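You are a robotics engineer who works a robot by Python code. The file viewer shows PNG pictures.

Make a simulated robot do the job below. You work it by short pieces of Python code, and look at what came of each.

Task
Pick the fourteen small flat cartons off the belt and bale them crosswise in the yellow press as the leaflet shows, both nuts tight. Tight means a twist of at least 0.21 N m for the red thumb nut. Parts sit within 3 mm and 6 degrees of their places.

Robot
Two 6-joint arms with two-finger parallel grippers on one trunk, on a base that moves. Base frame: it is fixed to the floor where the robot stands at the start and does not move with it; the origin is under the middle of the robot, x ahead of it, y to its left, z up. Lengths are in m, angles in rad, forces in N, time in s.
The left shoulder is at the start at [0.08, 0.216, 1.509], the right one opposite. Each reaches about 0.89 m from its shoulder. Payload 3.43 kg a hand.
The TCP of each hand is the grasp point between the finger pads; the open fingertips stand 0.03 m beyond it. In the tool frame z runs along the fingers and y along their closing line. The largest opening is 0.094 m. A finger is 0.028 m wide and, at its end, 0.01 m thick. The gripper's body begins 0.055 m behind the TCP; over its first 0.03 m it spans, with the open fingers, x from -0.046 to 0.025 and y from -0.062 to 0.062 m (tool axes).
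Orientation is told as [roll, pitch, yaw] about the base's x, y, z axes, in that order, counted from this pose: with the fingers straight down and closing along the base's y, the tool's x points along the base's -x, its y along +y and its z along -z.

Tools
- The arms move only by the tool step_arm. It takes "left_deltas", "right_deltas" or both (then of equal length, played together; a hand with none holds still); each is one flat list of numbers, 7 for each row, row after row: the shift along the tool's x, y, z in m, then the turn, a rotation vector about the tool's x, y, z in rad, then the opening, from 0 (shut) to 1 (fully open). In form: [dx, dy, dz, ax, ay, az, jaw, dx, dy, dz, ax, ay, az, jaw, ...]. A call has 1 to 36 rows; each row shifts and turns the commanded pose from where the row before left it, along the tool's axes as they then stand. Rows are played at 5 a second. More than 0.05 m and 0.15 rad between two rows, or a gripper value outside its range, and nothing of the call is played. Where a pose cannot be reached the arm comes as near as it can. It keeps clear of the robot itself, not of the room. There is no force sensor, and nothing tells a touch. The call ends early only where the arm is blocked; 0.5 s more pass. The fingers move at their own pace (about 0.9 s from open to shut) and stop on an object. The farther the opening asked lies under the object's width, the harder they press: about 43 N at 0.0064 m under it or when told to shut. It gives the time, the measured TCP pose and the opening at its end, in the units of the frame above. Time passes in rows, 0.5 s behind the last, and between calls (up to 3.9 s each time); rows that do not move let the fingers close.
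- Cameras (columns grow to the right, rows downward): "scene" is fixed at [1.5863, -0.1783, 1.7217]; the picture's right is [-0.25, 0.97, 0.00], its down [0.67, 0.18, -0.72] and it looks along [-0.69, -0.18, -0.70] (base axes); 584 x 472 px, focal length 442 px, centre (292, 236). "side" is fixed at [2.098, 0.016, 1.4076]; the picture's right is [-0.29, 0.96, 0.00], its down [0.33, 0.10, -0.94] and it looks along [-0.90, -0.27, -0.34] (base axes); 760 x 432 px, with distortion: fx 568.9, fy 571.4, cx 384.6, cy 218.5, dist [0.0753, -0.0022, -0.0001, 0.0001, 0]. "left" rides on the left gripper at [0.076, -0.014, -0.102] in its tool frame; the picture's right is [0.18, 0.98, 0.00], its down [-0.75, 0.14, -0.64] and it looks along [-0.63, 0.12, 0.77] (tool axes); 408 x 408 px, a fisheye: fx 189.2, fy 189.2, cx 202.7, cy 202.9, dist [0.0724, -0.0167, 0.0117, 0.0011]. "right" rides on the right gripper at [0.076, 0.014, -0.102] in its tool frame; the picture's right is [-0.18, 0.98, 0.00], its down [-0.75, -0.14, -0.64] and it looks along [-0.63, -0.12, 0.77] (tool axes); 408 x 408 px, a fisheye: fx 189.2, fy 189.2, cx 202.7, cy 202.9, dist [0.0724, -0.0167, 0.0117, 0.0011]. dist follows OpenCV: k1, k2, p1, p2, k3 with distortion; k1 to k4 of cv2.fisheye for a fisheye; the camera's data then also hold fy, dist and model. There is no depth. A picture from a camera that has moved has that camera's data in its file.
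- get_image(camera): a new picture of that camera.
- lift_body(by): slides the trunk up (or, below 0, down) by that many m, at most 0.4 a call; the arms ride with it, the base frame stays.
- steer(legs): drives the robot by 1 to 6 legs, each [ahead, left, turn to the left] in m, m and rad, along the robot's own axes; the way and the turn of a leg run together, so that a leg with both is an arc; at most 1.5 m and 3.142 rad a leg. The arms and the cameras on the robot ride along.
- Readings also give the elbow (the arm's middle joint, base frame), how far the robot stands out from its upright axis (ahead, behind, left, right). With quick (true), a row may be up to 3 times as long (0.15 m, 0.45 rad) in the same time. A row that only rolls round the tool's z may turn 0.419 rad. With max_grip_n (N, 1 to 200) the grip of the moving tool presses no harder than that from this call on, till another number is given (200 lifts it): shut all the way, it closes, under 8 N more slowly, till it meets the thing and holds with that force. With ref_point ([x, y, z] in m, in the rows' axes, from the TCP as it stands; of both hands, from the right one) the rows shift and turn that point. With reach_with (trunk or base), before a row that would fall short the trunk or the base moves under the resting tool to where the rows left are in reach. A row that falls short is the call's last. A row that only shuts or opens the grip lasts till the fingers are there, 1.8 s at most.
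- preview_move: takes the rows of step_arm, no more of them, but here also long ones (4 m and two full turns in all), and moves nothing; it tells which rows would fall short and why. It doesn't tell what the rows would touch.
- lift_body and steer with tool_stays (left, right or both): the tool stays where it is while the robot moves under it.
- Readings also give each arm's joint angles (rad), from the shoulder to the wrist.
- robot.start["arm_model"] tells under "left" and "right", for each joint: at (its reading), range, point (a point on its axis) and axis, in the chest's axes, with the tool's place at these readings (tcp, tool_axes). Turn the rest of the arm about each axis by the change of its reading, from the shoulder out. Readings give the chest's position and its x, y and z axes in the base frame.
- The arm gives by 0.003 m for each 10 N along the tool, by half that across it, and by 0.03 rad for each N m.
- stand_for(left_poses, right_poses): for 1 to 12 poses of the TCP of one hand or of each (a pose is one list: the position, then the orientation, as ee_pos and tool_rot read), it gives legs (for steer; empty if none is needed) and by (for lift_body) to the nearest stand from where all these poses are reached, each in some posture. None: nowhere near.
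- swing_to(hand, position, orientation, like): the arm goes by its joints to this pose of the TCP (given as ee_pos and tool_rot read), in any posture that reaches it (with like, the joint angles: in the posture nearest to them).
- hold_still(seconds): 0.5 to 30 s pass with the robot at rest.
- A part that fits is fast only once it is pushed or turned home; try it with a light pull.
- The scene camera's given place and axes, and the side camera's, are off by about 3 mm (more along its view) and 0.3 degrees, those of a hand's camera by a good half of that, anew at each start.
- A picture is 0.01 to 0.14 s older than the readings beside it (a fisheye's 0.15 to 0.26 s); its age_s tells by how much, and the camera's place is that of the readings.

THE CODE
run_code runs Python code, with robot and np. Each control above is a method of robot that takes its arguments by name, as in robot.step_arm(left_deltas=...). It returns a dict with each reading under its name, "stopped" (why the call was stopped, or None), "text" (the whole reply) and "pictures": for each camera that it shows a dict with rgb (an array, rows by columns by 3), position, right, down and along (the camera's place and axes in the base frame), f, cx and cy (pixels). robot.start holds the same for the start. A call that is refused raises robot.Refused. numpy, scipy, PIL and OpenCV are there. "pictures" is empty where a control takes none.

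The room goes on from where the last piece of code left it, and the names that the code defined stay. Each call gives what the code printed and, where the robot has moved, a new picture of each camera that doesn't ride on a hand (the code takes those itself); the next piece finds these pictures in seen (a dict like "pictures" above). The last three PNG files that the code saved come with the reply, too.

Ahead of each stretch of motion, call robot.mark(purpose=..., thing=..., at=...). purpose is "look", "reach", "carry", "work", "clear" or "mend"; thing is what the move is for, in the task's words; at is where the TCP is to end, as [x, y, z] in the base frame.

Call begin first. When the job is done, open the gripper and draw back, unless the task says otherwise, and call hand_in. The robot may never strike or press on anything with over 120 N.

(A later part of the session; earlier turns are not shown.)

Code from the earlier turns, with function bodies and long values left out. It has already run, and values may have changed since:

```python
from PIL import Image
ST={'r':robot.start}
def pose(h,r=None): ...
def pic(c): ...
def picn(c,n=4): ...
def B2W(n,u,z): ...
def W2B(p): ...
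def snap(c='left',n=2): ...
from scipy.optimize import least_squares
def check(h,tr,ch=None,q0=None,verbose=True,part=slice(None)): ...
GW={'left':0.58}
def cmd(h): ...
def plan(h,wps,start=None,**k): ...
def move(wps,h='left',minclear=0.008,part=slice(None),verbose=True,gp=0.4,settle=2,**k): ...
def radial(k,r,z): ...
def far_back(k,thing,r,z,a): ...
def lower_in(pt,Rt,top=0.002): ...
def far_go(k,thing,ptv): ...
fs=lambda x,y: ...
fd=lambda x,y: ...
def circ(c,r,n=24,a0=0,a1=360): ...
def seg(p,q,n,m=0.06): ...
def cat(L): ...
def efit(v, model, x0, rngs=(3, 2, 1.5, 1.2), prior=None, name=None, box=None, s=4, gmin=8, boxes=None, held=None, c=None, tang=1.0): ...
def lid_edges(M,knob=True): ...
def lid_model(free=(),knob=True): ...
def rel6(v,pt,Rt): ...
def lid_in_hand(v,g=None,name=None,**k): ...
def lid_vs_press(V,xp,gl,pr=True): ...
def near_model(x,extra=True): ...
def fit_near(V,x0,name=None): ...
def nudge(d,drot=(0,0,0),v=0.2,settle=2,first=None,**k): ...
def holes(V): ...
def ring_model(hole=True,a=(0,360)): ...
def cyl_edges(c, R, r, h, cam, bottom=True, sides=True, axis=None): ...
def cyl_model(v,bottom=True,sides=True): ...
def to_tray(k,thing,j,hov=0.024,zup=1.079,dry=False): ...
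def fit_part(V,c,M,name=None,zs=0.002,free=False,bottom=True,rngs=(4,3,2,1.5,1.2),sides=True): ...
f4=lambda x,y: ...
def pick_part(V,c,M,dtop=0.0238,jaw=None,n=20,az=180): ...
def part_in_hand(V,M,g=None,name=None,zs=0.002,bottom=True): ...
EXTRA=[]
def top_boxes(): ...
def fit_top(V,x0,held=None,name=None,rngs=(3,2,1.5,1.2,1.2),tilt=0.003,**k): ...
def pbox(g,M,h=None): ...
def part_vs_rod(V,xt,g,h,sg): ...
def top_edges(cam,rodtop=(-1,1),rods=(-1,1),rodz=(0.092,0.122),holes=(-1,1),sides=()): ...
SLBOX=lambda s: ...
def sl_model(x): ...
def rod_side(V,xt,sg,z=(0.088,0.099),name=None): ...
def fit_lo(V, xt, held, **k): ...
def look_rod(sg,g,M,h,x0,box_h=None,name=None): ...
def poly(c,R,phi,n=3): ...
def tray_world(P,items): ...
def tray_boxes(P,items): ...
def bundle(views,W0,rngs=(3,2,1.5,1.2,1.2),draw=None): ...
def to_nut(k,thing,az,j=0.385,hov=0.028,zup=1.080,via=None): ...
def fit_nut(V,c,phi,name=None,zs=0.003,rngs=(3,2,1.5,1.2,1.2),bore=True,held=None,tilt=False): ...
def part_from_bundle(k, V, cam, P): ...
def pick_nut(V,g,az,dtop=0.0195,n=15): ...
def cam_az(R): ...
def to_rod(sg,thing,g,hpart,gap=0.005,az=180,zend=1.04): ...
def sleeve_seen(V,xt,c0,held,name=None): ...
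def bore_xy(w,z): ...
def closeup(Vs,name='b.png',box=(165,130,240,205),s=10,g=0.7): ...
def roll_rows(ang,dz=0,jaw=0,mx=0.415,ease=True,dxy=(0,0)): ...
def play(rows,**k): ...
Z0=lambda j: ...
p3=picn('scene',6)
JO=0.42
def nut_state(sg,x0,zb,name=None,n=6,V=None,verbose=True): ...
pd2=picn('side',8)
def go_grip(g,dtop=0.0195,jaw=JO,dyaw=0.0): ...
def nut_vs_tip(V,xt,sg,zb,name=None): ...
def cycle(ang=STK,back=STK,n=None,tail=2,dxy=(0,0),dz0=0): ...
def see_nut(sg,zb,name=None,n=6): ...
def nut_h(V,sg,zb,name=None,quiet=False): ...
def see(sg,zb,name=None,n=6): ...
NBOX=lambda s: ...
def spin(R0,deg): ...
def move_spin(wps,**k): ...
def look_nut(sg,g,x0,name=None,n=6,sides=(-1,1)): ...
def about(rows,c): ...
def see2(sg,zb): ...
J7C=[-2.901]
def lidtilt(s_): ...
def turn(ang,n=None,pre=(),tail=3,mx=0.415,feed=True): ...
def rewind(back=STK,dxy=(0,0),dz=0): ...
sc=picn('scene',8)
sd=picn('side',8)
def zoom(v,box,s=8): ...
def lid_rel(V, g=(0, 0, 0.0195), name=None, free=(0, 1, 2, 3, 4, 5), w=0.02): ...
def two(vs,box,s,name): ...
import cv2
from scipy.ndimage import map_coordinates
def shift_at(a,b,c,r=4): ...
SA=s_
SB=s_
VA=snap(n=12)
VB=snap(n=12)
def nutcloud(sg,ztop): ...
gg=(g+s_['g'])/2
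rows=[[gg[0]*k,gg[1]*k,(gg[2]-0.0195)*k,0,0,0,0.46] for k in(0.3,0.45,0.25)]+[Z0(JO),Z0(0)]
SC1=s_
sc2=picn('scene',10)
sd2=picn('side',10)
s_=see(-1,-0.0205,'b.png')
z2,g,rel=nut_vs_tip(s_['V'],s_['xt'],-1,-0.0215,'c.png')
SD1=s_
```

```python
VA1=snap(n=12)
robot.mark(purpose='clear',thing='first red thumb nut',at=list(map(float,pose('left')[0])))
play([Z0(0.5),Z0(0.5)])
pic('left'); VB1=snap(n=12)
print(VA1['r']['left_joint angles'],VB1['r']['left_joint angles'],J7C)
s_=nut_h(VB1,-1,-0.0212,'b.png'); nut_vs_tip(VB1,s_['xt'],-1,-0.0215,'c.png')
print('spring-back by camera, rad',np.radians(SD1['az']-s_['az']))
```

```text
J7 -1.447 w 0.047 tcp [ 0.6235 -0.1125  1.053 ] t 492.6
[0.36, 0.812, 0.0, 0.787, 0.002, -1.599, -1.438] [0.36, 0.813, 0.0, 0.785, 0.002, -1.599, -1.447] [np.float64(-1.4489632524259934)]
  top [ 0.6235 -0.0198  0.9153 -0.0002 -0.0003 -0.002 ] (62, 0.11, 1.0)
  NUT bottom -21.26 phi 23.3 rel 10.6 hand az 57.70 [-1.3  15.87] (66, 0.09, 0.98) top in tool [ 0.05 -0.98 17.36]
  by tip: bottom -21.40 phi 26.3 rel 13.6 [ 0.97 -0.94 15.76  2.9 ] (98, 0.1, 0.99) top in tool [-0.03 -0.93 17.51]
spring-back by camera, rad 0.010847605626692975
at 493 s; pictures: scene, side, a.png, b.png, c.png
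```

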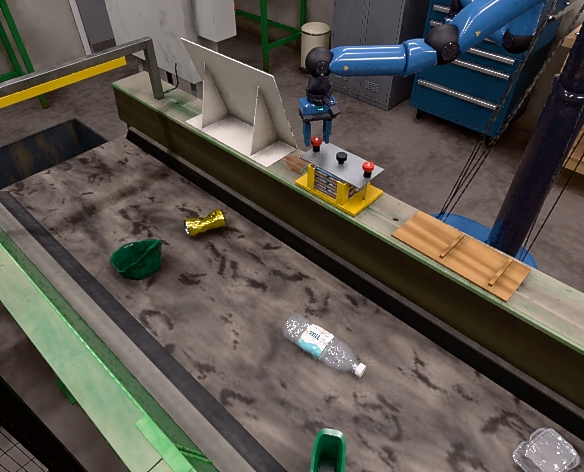

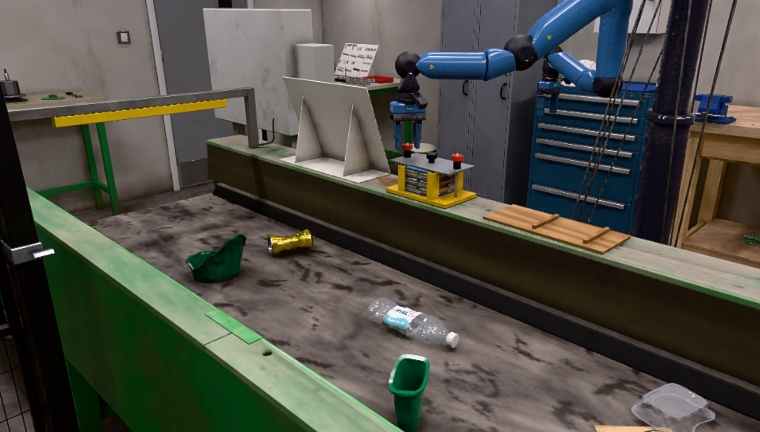

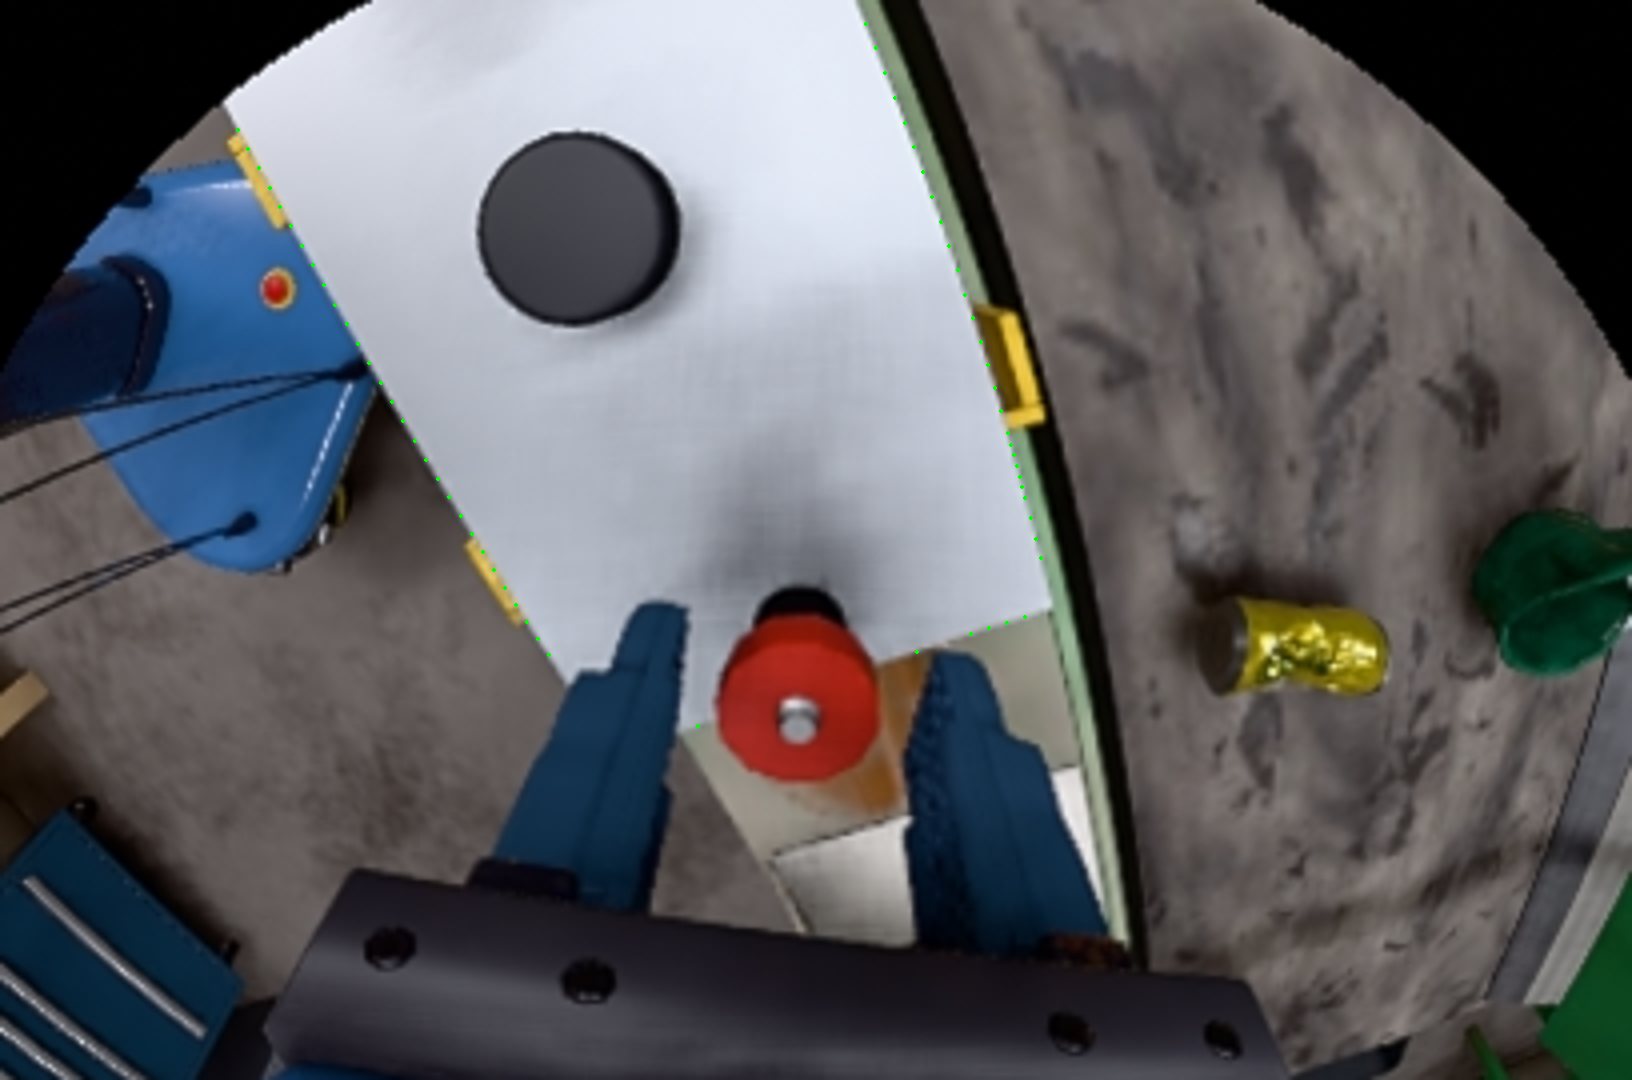

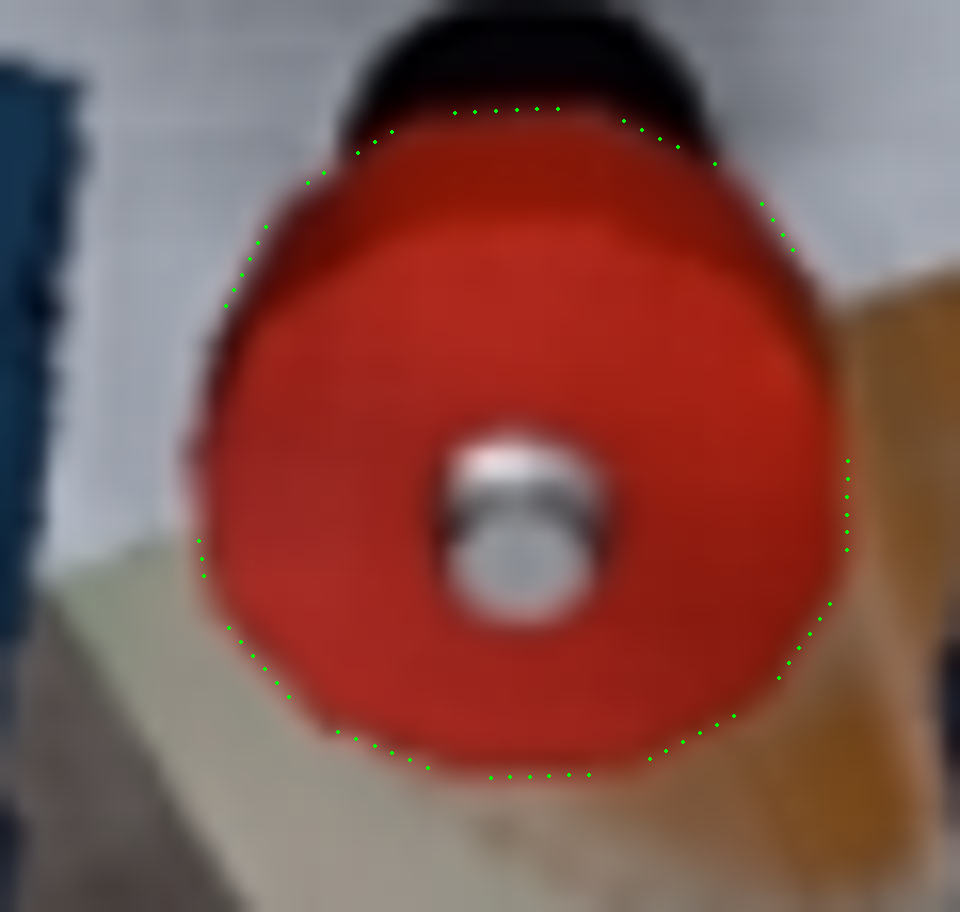

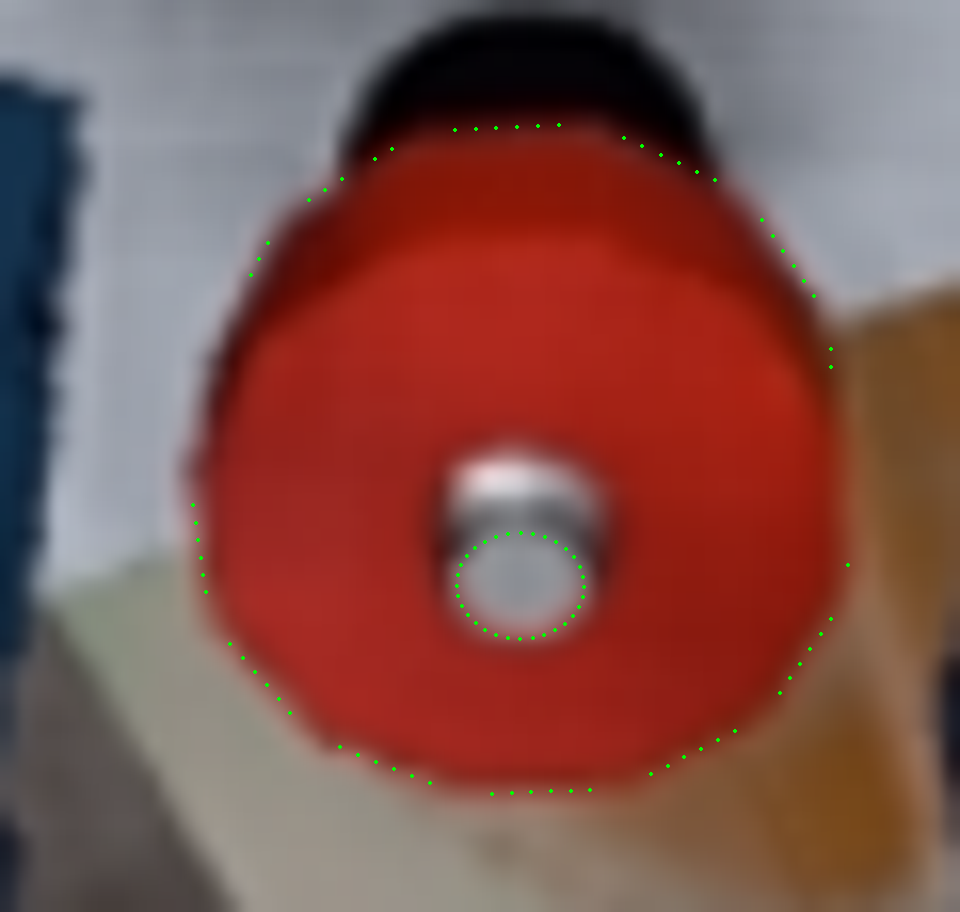

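```python
sc3=picn('scene',16); sd3=picn('side',16)
def shift_box(a,b,box,ch=None):
    ys,xs=np.mgrid[box[1]:box[3],box[0]:box[2]].astype(float)
    F=(lambda v:(v['rgb'][...,0].astype(float)-v['rgb'][...,1])) if ch=='red' else (lambda v:v['rgb'].astype(float).mean(2))
    A,B=F(a),F(b)
    f=lambda x:(map_coordinates(B,[ys+x[1],xs+x[0]],order=3)*x[2]+x[3]-map_coordinates(A,[ys,xs],order=3)).ravel()
    return least_squares(f,[0,0,1,0],loss='soft_l1',f_scale=4).x[:2].round(2)
print('nut1 scene',shift_box(sc,sc3,(309,134,324,149),'red'),'side',shift_box(sd,sd3,(401,141,414,153),'red'))
print('nut2 scene',shift_box(sc2,sc3,(360,159,377,175),'red'),'side',shift_box(sd2,sd3,(449,151,466,164),'red'))
im=Image.new('RGB',(1500,1000))
for k,v in enumerate([sc,sc2,sc3]): im.paste(zoom(v,(304,130,329,155),20),(500*k,0))
for k,v in enumerate([sd,sd2,sd3]): im.paste(zoom(v,(395,137,420,162),20),(500*k,500))
im.save('a.png')
# nut tops seen from straight above the hand, contrast raised, to look for marks
def enh(v,box=(178,150,226,198),s=12):
    a=v['rgb'][box[1]:box[3],box[0]:box[2],0].astype(float); a=a-cv2.GaussianBlur(a,(0,0),2.5); return Image.fromarray(np.clip(128+a*14,0,255).astype(np.uint8)).resize(((box[2]-box[0])*s,(box[3]-box[1])*s),Image.BICUBIC)
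im=Image.new('L',(576*3,576*2))
for k,v in enumerate([SC1['V'],VA1,VB1,SA['V'],VA,VB]): im.paste(enh(v),(576*(k%3),576*(k//3)))
im.save('b.png')
```

```text
nut1 scene [0.2  0.43] side [0.52 0.18]
nut2 scene [ 0. -0.] side [ 0.   -0.01]
at 493 s; pictures: a.png, b.png
```

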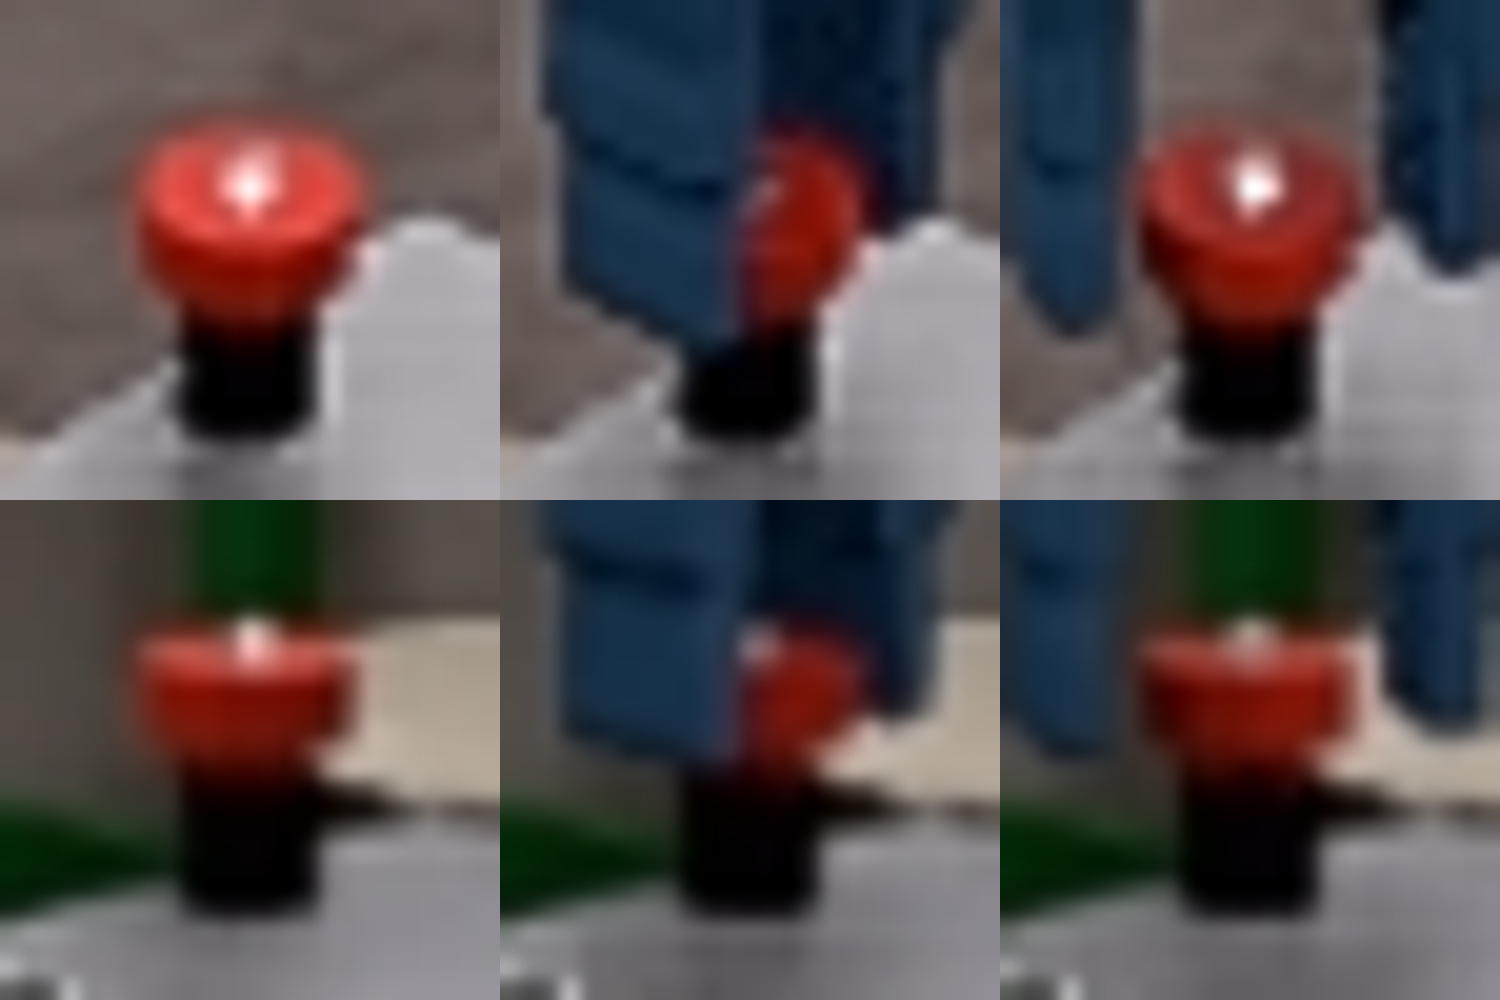

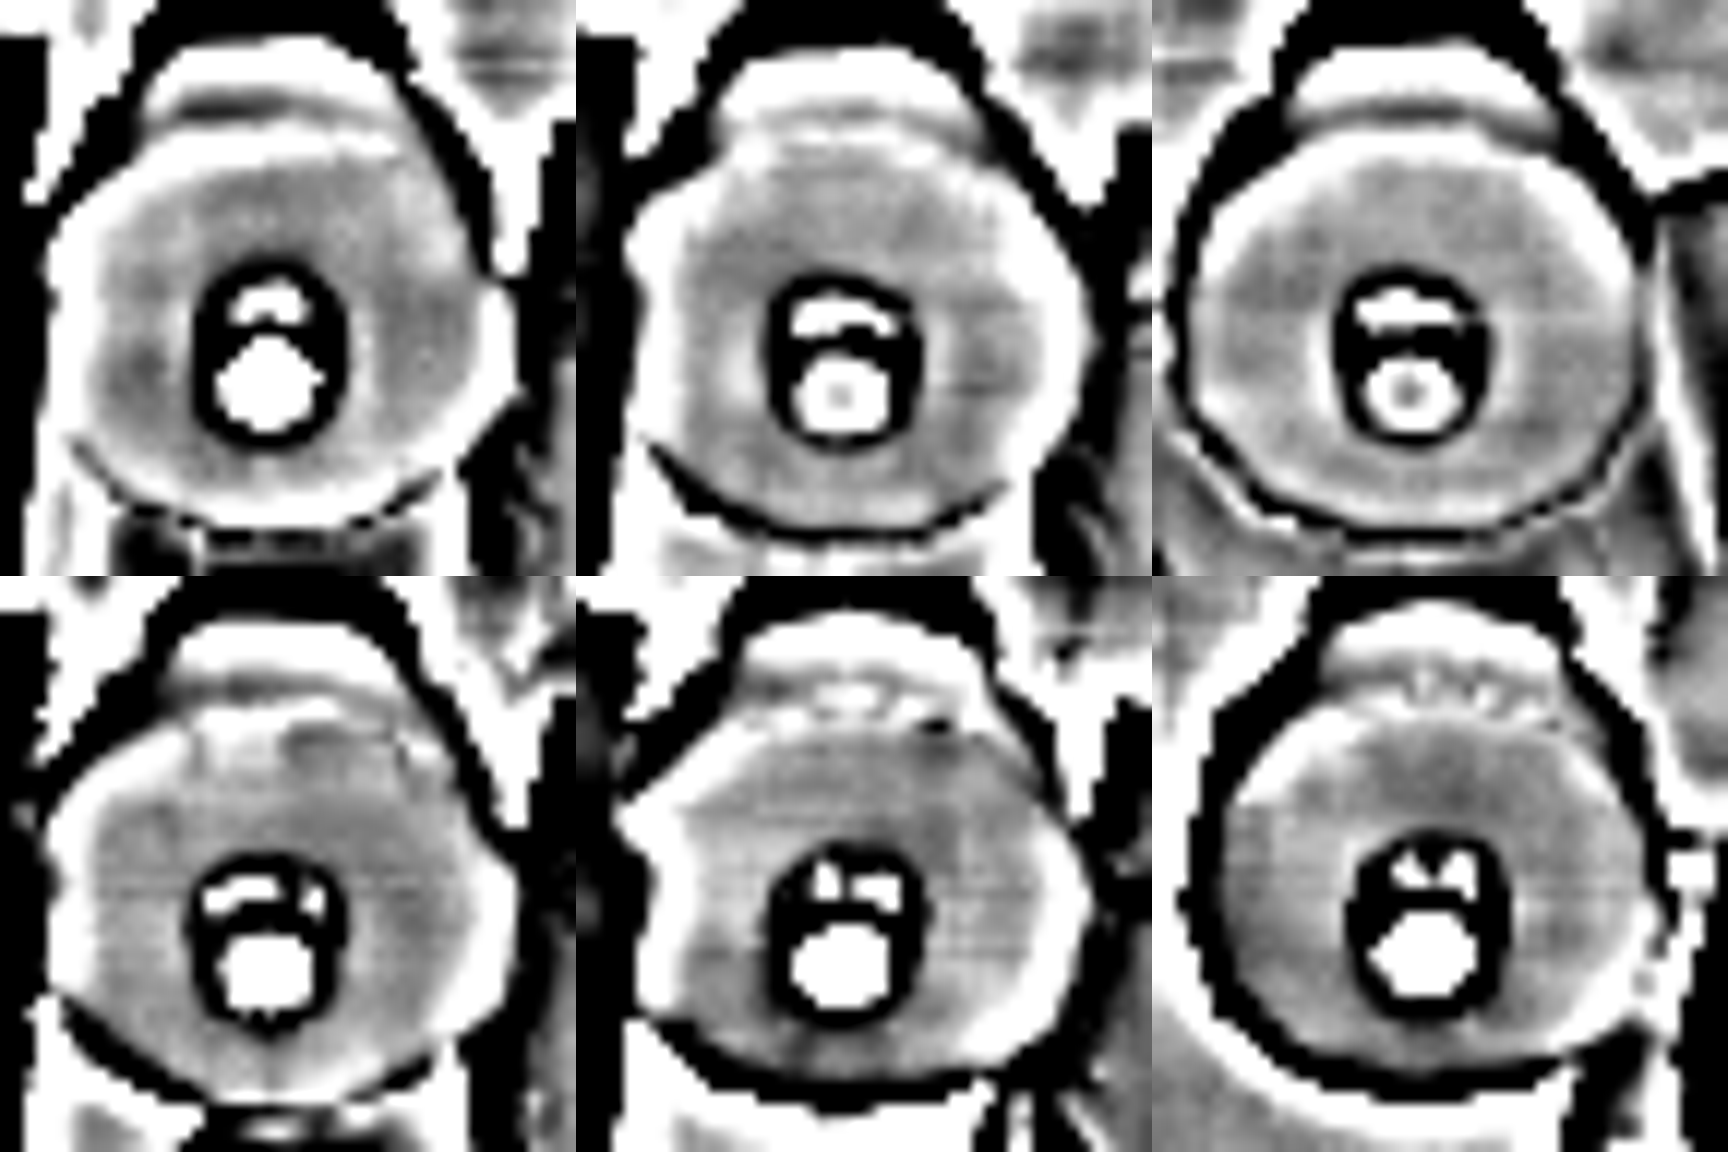

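```python
robot.mark(purpose='work',thing='first red thumb nut',at=list(map(float,pose('left')[0])))
pre=[[0,-0.0005,0,0,0,-np.radians(13.0),JO],Z0(0),Z0(0)]
turn(np.radians(20),n=22,pre=pre,mx=0.14,feed=False)
s_=see(-1,-0.0212,'b.png'); z2,g,rel=nut_vs_tip(s_['V'],s_['xt'],-1,-0.0215,'c.png'); print(ST['r']['left_joint angles']); SE1=s_
```

```text
J7 -1.557 w 0.0287 tcp [ 0.6227 -0.1125  1.0529] t 495.5
  wrist gives 0.014 rad -> 0.47 N m
  top [ 0.6232 -0.0198  0.9133 -0.0003 -0.0002 -0.0009] (67, 0.12, 1.0)
  NUT bottom -21.44 phi 15.3 rel 8.9 hand az 51.38 [-1.27 15.74] (43, 0.08, 1.0) top in tool [ 0.38 -0.44 18.17]
  by tip: bottom -21.46 phi 15.4 rel 9.0 [ 0.9  -0.98 15.76  2.84] (77, 0.06, 1.0) top in tool [ 0.36 -0.41 18.19]
[0.358, 0.813, 0.0, 0.784, 0.0, -1.599, -1.557]
at 496 s; pictures: scene, side, a.png, b.png, c.png
```

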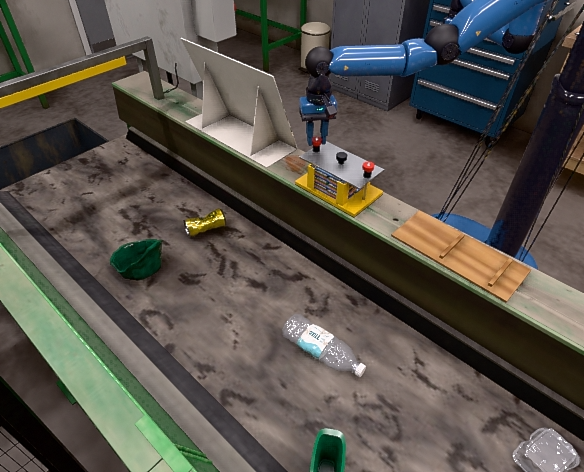

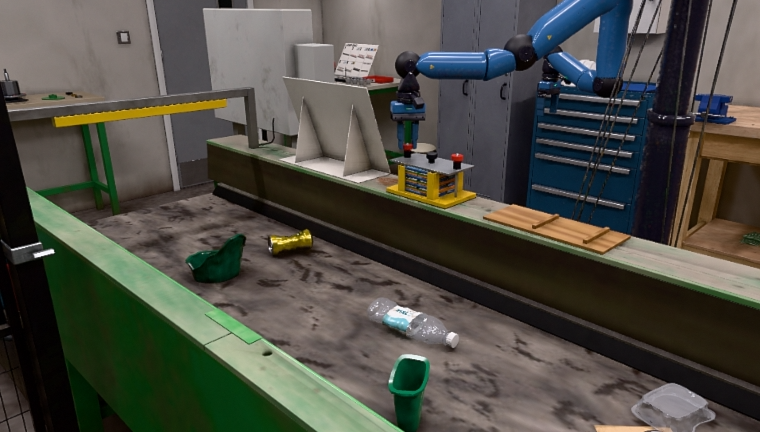

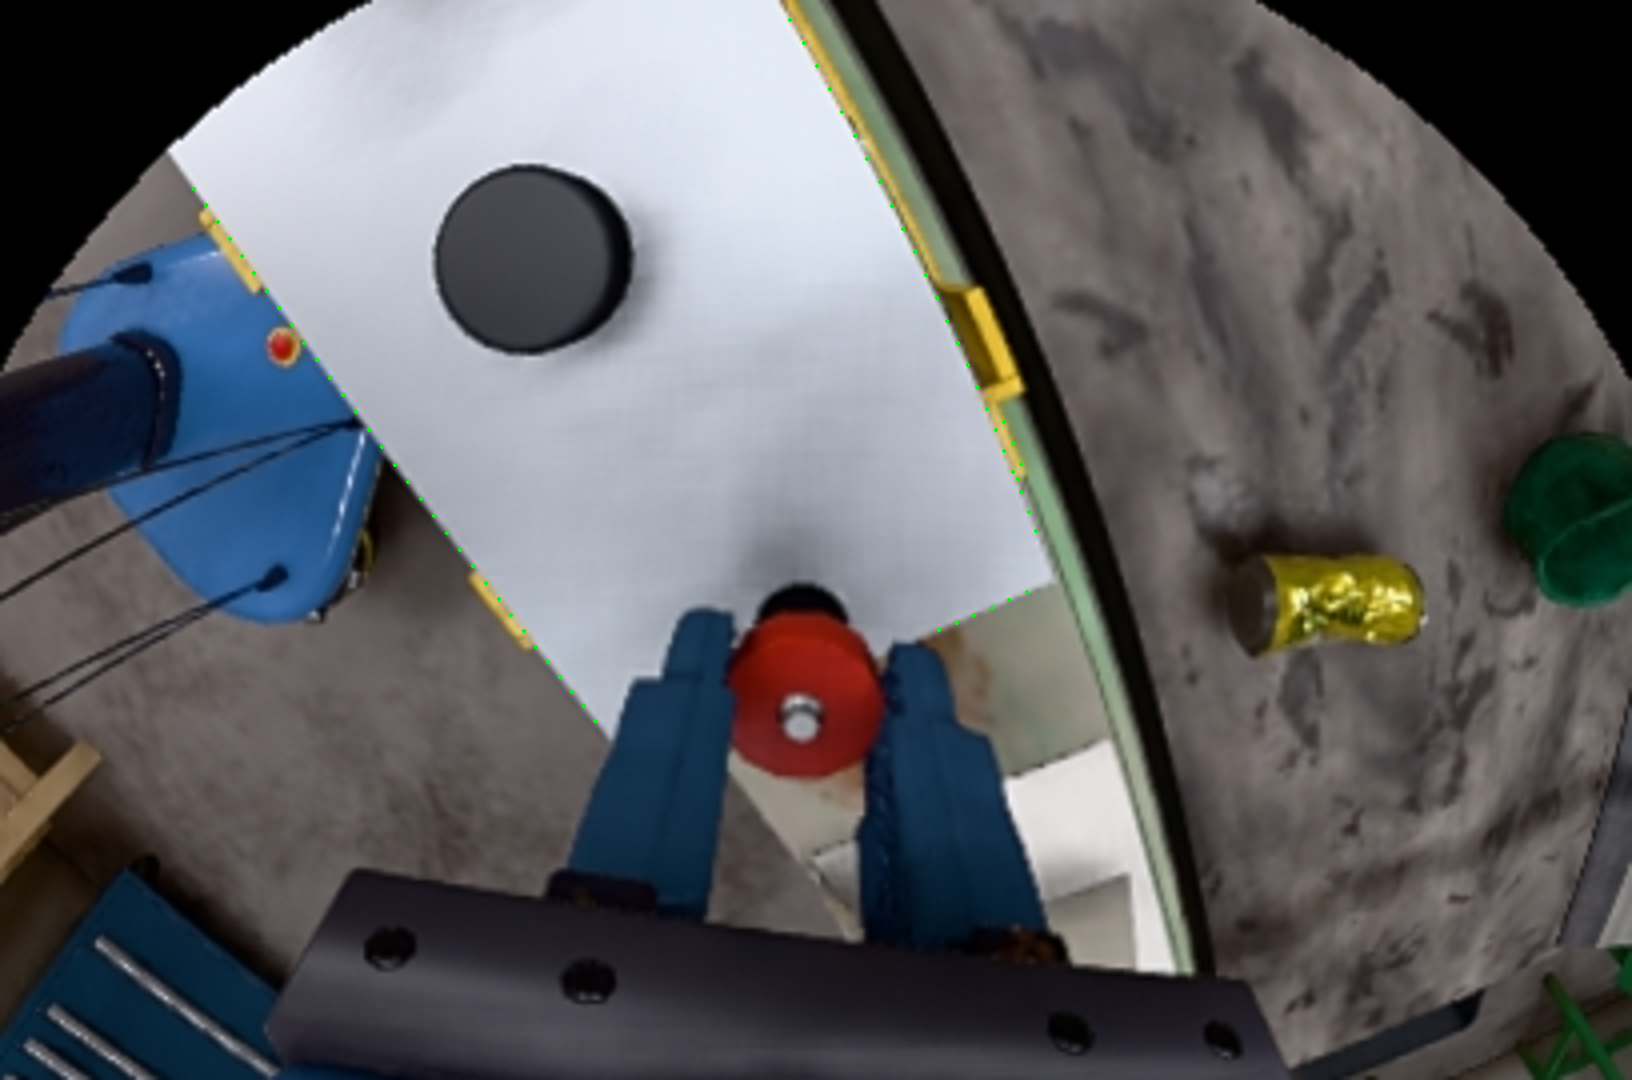

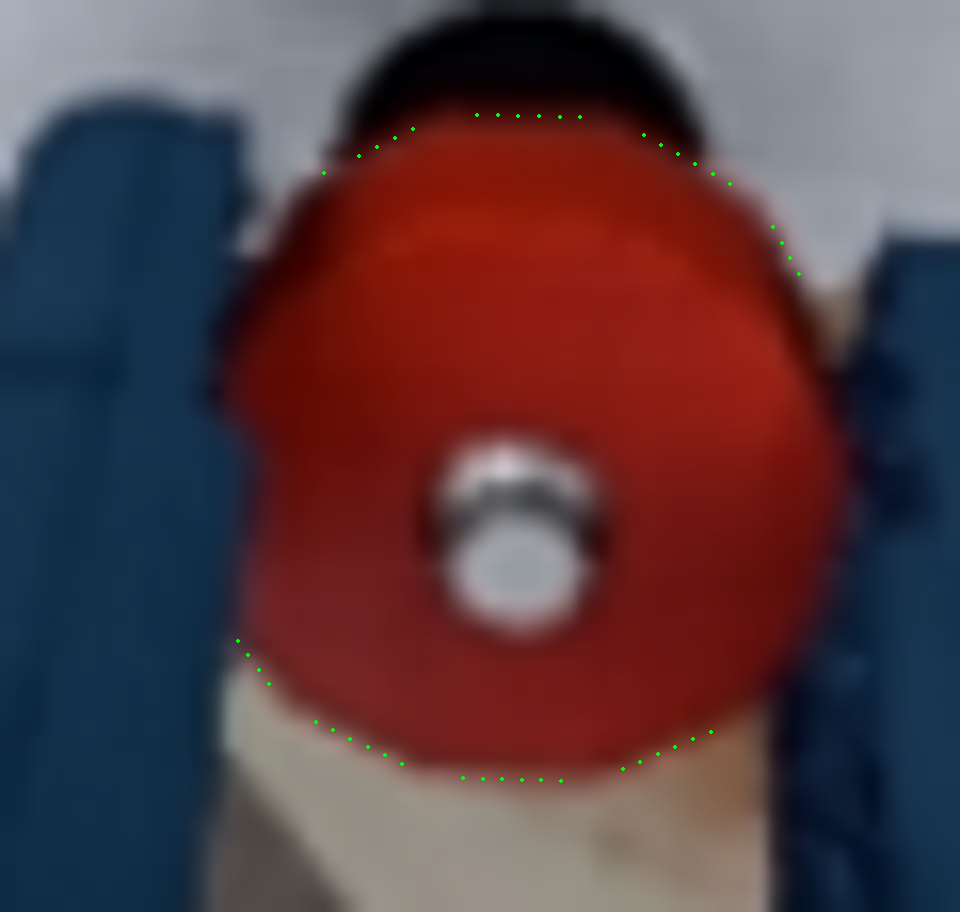

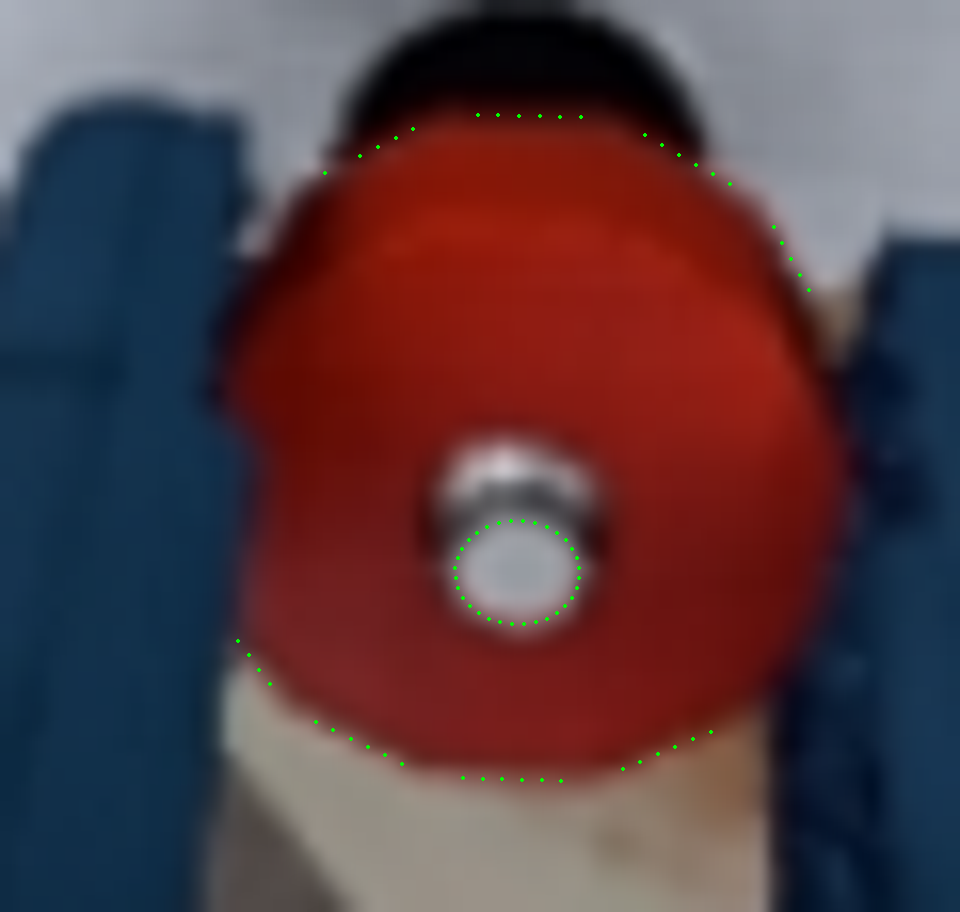

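```python
robot.mark(purpose='clear',thing='first red thumb nut',at=list(map(float,B2W(0.6228,-0.1127,1.076))))
j0=ST['r']['left_joint angles'][6]
r=play([Z0(0.5)]); print('spring-back',j0-r['left_joint angles'][6])
p,R=cmd('left'); pb=W2B(p); R2=spin(R,50.4-cam_az(R)); print(pb,cam_az(R))
robot.mark(purpose='reach',thing='second red thumb nut',at=list(map(float,B2W(0.6226,0.0706,1.053))))
WPS=[dict(p=B2W(pb[0],pb[1],1.078),R=R,j=0.5,r=0.012),dict(p=B2W(0.6228,-0.08,1.086),R=R2,j=0.5,r=0.02),dict(p=B2W(0.6226,0.04,1.086),R=R2,j=0.5,r=0.02),dict(p=B2W(0.6226,0.0706,1.078),R=R2,j=0.5,r=0.012),dict(p=B2W(0.6226,0.0706,1.053),R=R2,j=0.5)]
GW['left']=0
tr=plan('left',WPS,dp=0.02); Q,E,cl=check('left',tr)
for t,c in zip(tr,cl): print(W2B(t[0]),c)
```

```text
J7 -1.566 w 0.0471 tcp [ 0.6228 -0.1128  1.0524] t 496.3
spring-back 0.009000000000000119
[ 0.6229 -0.1128  1.0535] 50.51086292571063
left rows 13 ikerr 0.0000 clear 0.005 ('nut1', 35) row 0 margins [1.23 1.36 9.   0.79 2.86 0.07 1.15] maxdq [0.03 0.05 0.   0.1  0.   0.07 0.03] qend [ 0.64  0.46  0.    1.4  -0.   -1.87 -1.85]
[ 0.6229 -0.1128  1.063 ] (0.004691186729584454, 'nut1', 35)
[ 0.6228 -0.1055  1.0792] (0.017816750317215788, 'nut1', 35)
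[ 0.6228 -0.0872  1.0839] (0.021301751407186757, 'rods', 35)
[ 0.6228 -0.0683  1.0858] (0.026473357169784356, 'nut1', 35)
[ 0.6227 -0.0493  1.086 ] (0.03475287208978264, 'lidon', 32)
[ 0.6227 -0.0303  1.086 ] (0.03479642709268423, 'lidon', 32)
[ 0.6227 -0.0113  1.086 ] (0.03420127769118898, 'lidon', 35)
[0.6227 0.0077 1.086 ] (0.034231940946580816, 'lidon', 35)
[0.6226 0.0267 1.0859] (0.029452545762634362, 'rods', 32)
[0.6226 0.0456 1.0841] (0.021590605041361365, 'rods', 32)
[0.6226 0.0638 1.0791] (0.01861366684224537, 'rods', 32)
[0.6226 0.0706 1.0625] (0.012844497940389383, 'rods', 32)
[0.6226 0.0706 1.053 ] (0.012032391965184267, 'rods', 32)
at 496 s; pictures: scene, side
```

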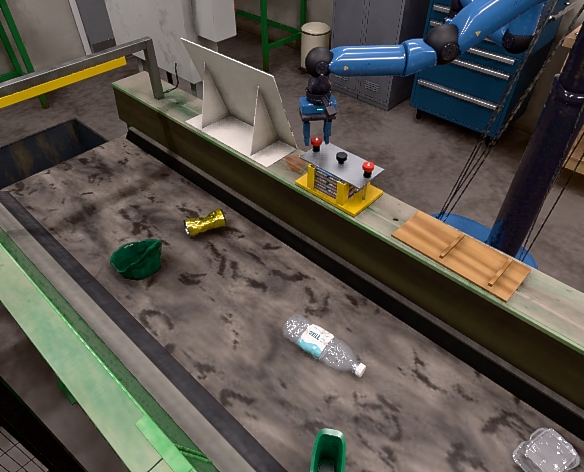

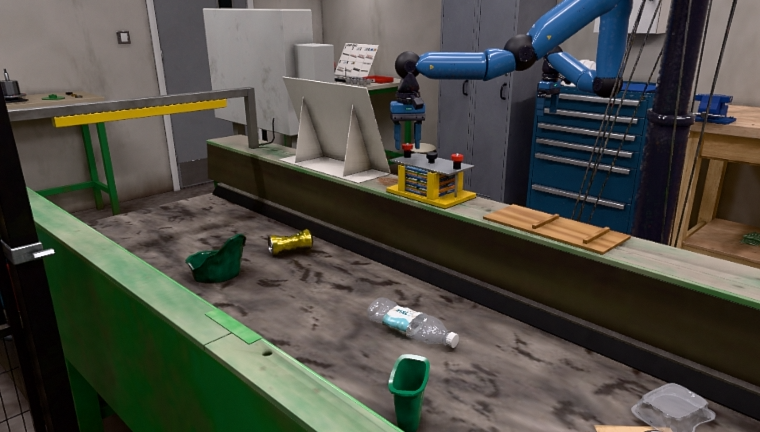

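```python
move(WPS,minclear=0.004,dp=0.016)
EXTRA[-1]=NBOX(-1)
s_=see(1,-0.0225,'b.png'); z2,g,rel=nut_vs_tip(s_['V'],s_['xt'],1,-0.0225,'c.png'); print(ST['r']['left_joint angles']); SF2=s_
```

```text
left rows 16 ikerr 0.0001 clear 0.003 ('nut1', 35) row 0 margins [1.23 1.36 9.   0.78 2.86 0.07 1.15] maxdq [0.03 0.04 0.   0.09 0.   0.06 0.03] qend [ 0.64  0.46  0.    1.4  -0.   -1.87 -1.85]
Traceback (most recent call last):
  File "code181", line 1, in <module>
    move(WPS,minclear=0.004,dp=0.016)
    ~~~~^^^^^^^^^^^^^^^^^^^^^^^^^^^^^
  File "code54", line 7, in move
    assert E.max()<0.001,'ik'; assert min(c[0] for c in cl)>minclear,('clearance',min(cl))
                                      ^^^^^^^^^^^^^^^^^^^^^^^^^^^^^^
AssertionError: ('clearance', (0.0033502905363498505, 'nut1', 35))
at 496 s; pictures: none, as the robot has not moved
```

```python
move(WPS,minclear=0.002,dp=0.016)
EXTRA[-1]=NBOX(-1)
s_=see(1,-0.0225,'b.png'); z2,g,rel=nut_vs_tip(s_['V'],s_['xt'],1,-0.0225,'c.png'); print(ST['r']['left_joint angles']); SF2=s_
```

```text
left rows 16 ikerr 0.0001 clear 0.003 ('nut1', 35) row 0 margins [1.23 1.36 9.   0.78 2.86 0.07 1.15] maxdq [0.03 0.04 0.   0.09 0.   0.06 0.03] qend [ 0.64  0.46  0.    1.4  -0.   -1.87 -1.85]
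  at [0.6234 0.0714 1.053 ] err mm [0.8 0.8 0. ] rot mrad [-3. -0. -0.] w 0.0471 zs 1.5088 t 500.1
  top [ 0.6233 -0.0198  0.9148  0.     -0.0012  0.002 ] (98, 0.16, 0.99)
  NUT bottom -22.25 phi 4.5 rel -0.8 hand az 50.24 [-0.17 15.79] (67, 0.1, 1.0) top in tool [ 0.31 -0.5  17.88]
  by tip: bottom -22.42 phi 4.5 rel -0.8 [ 0.72 -0.18 15.82  2.87] (97, 0.09, 1.0) top in tool [ 0.22 -0.47 18.05]
[0.639, 0.463, 0.0, 1.403, 0.002, -1.866, -1.855]
at 500 s; pictures: scene, side, a.png, b.png, c.png
```

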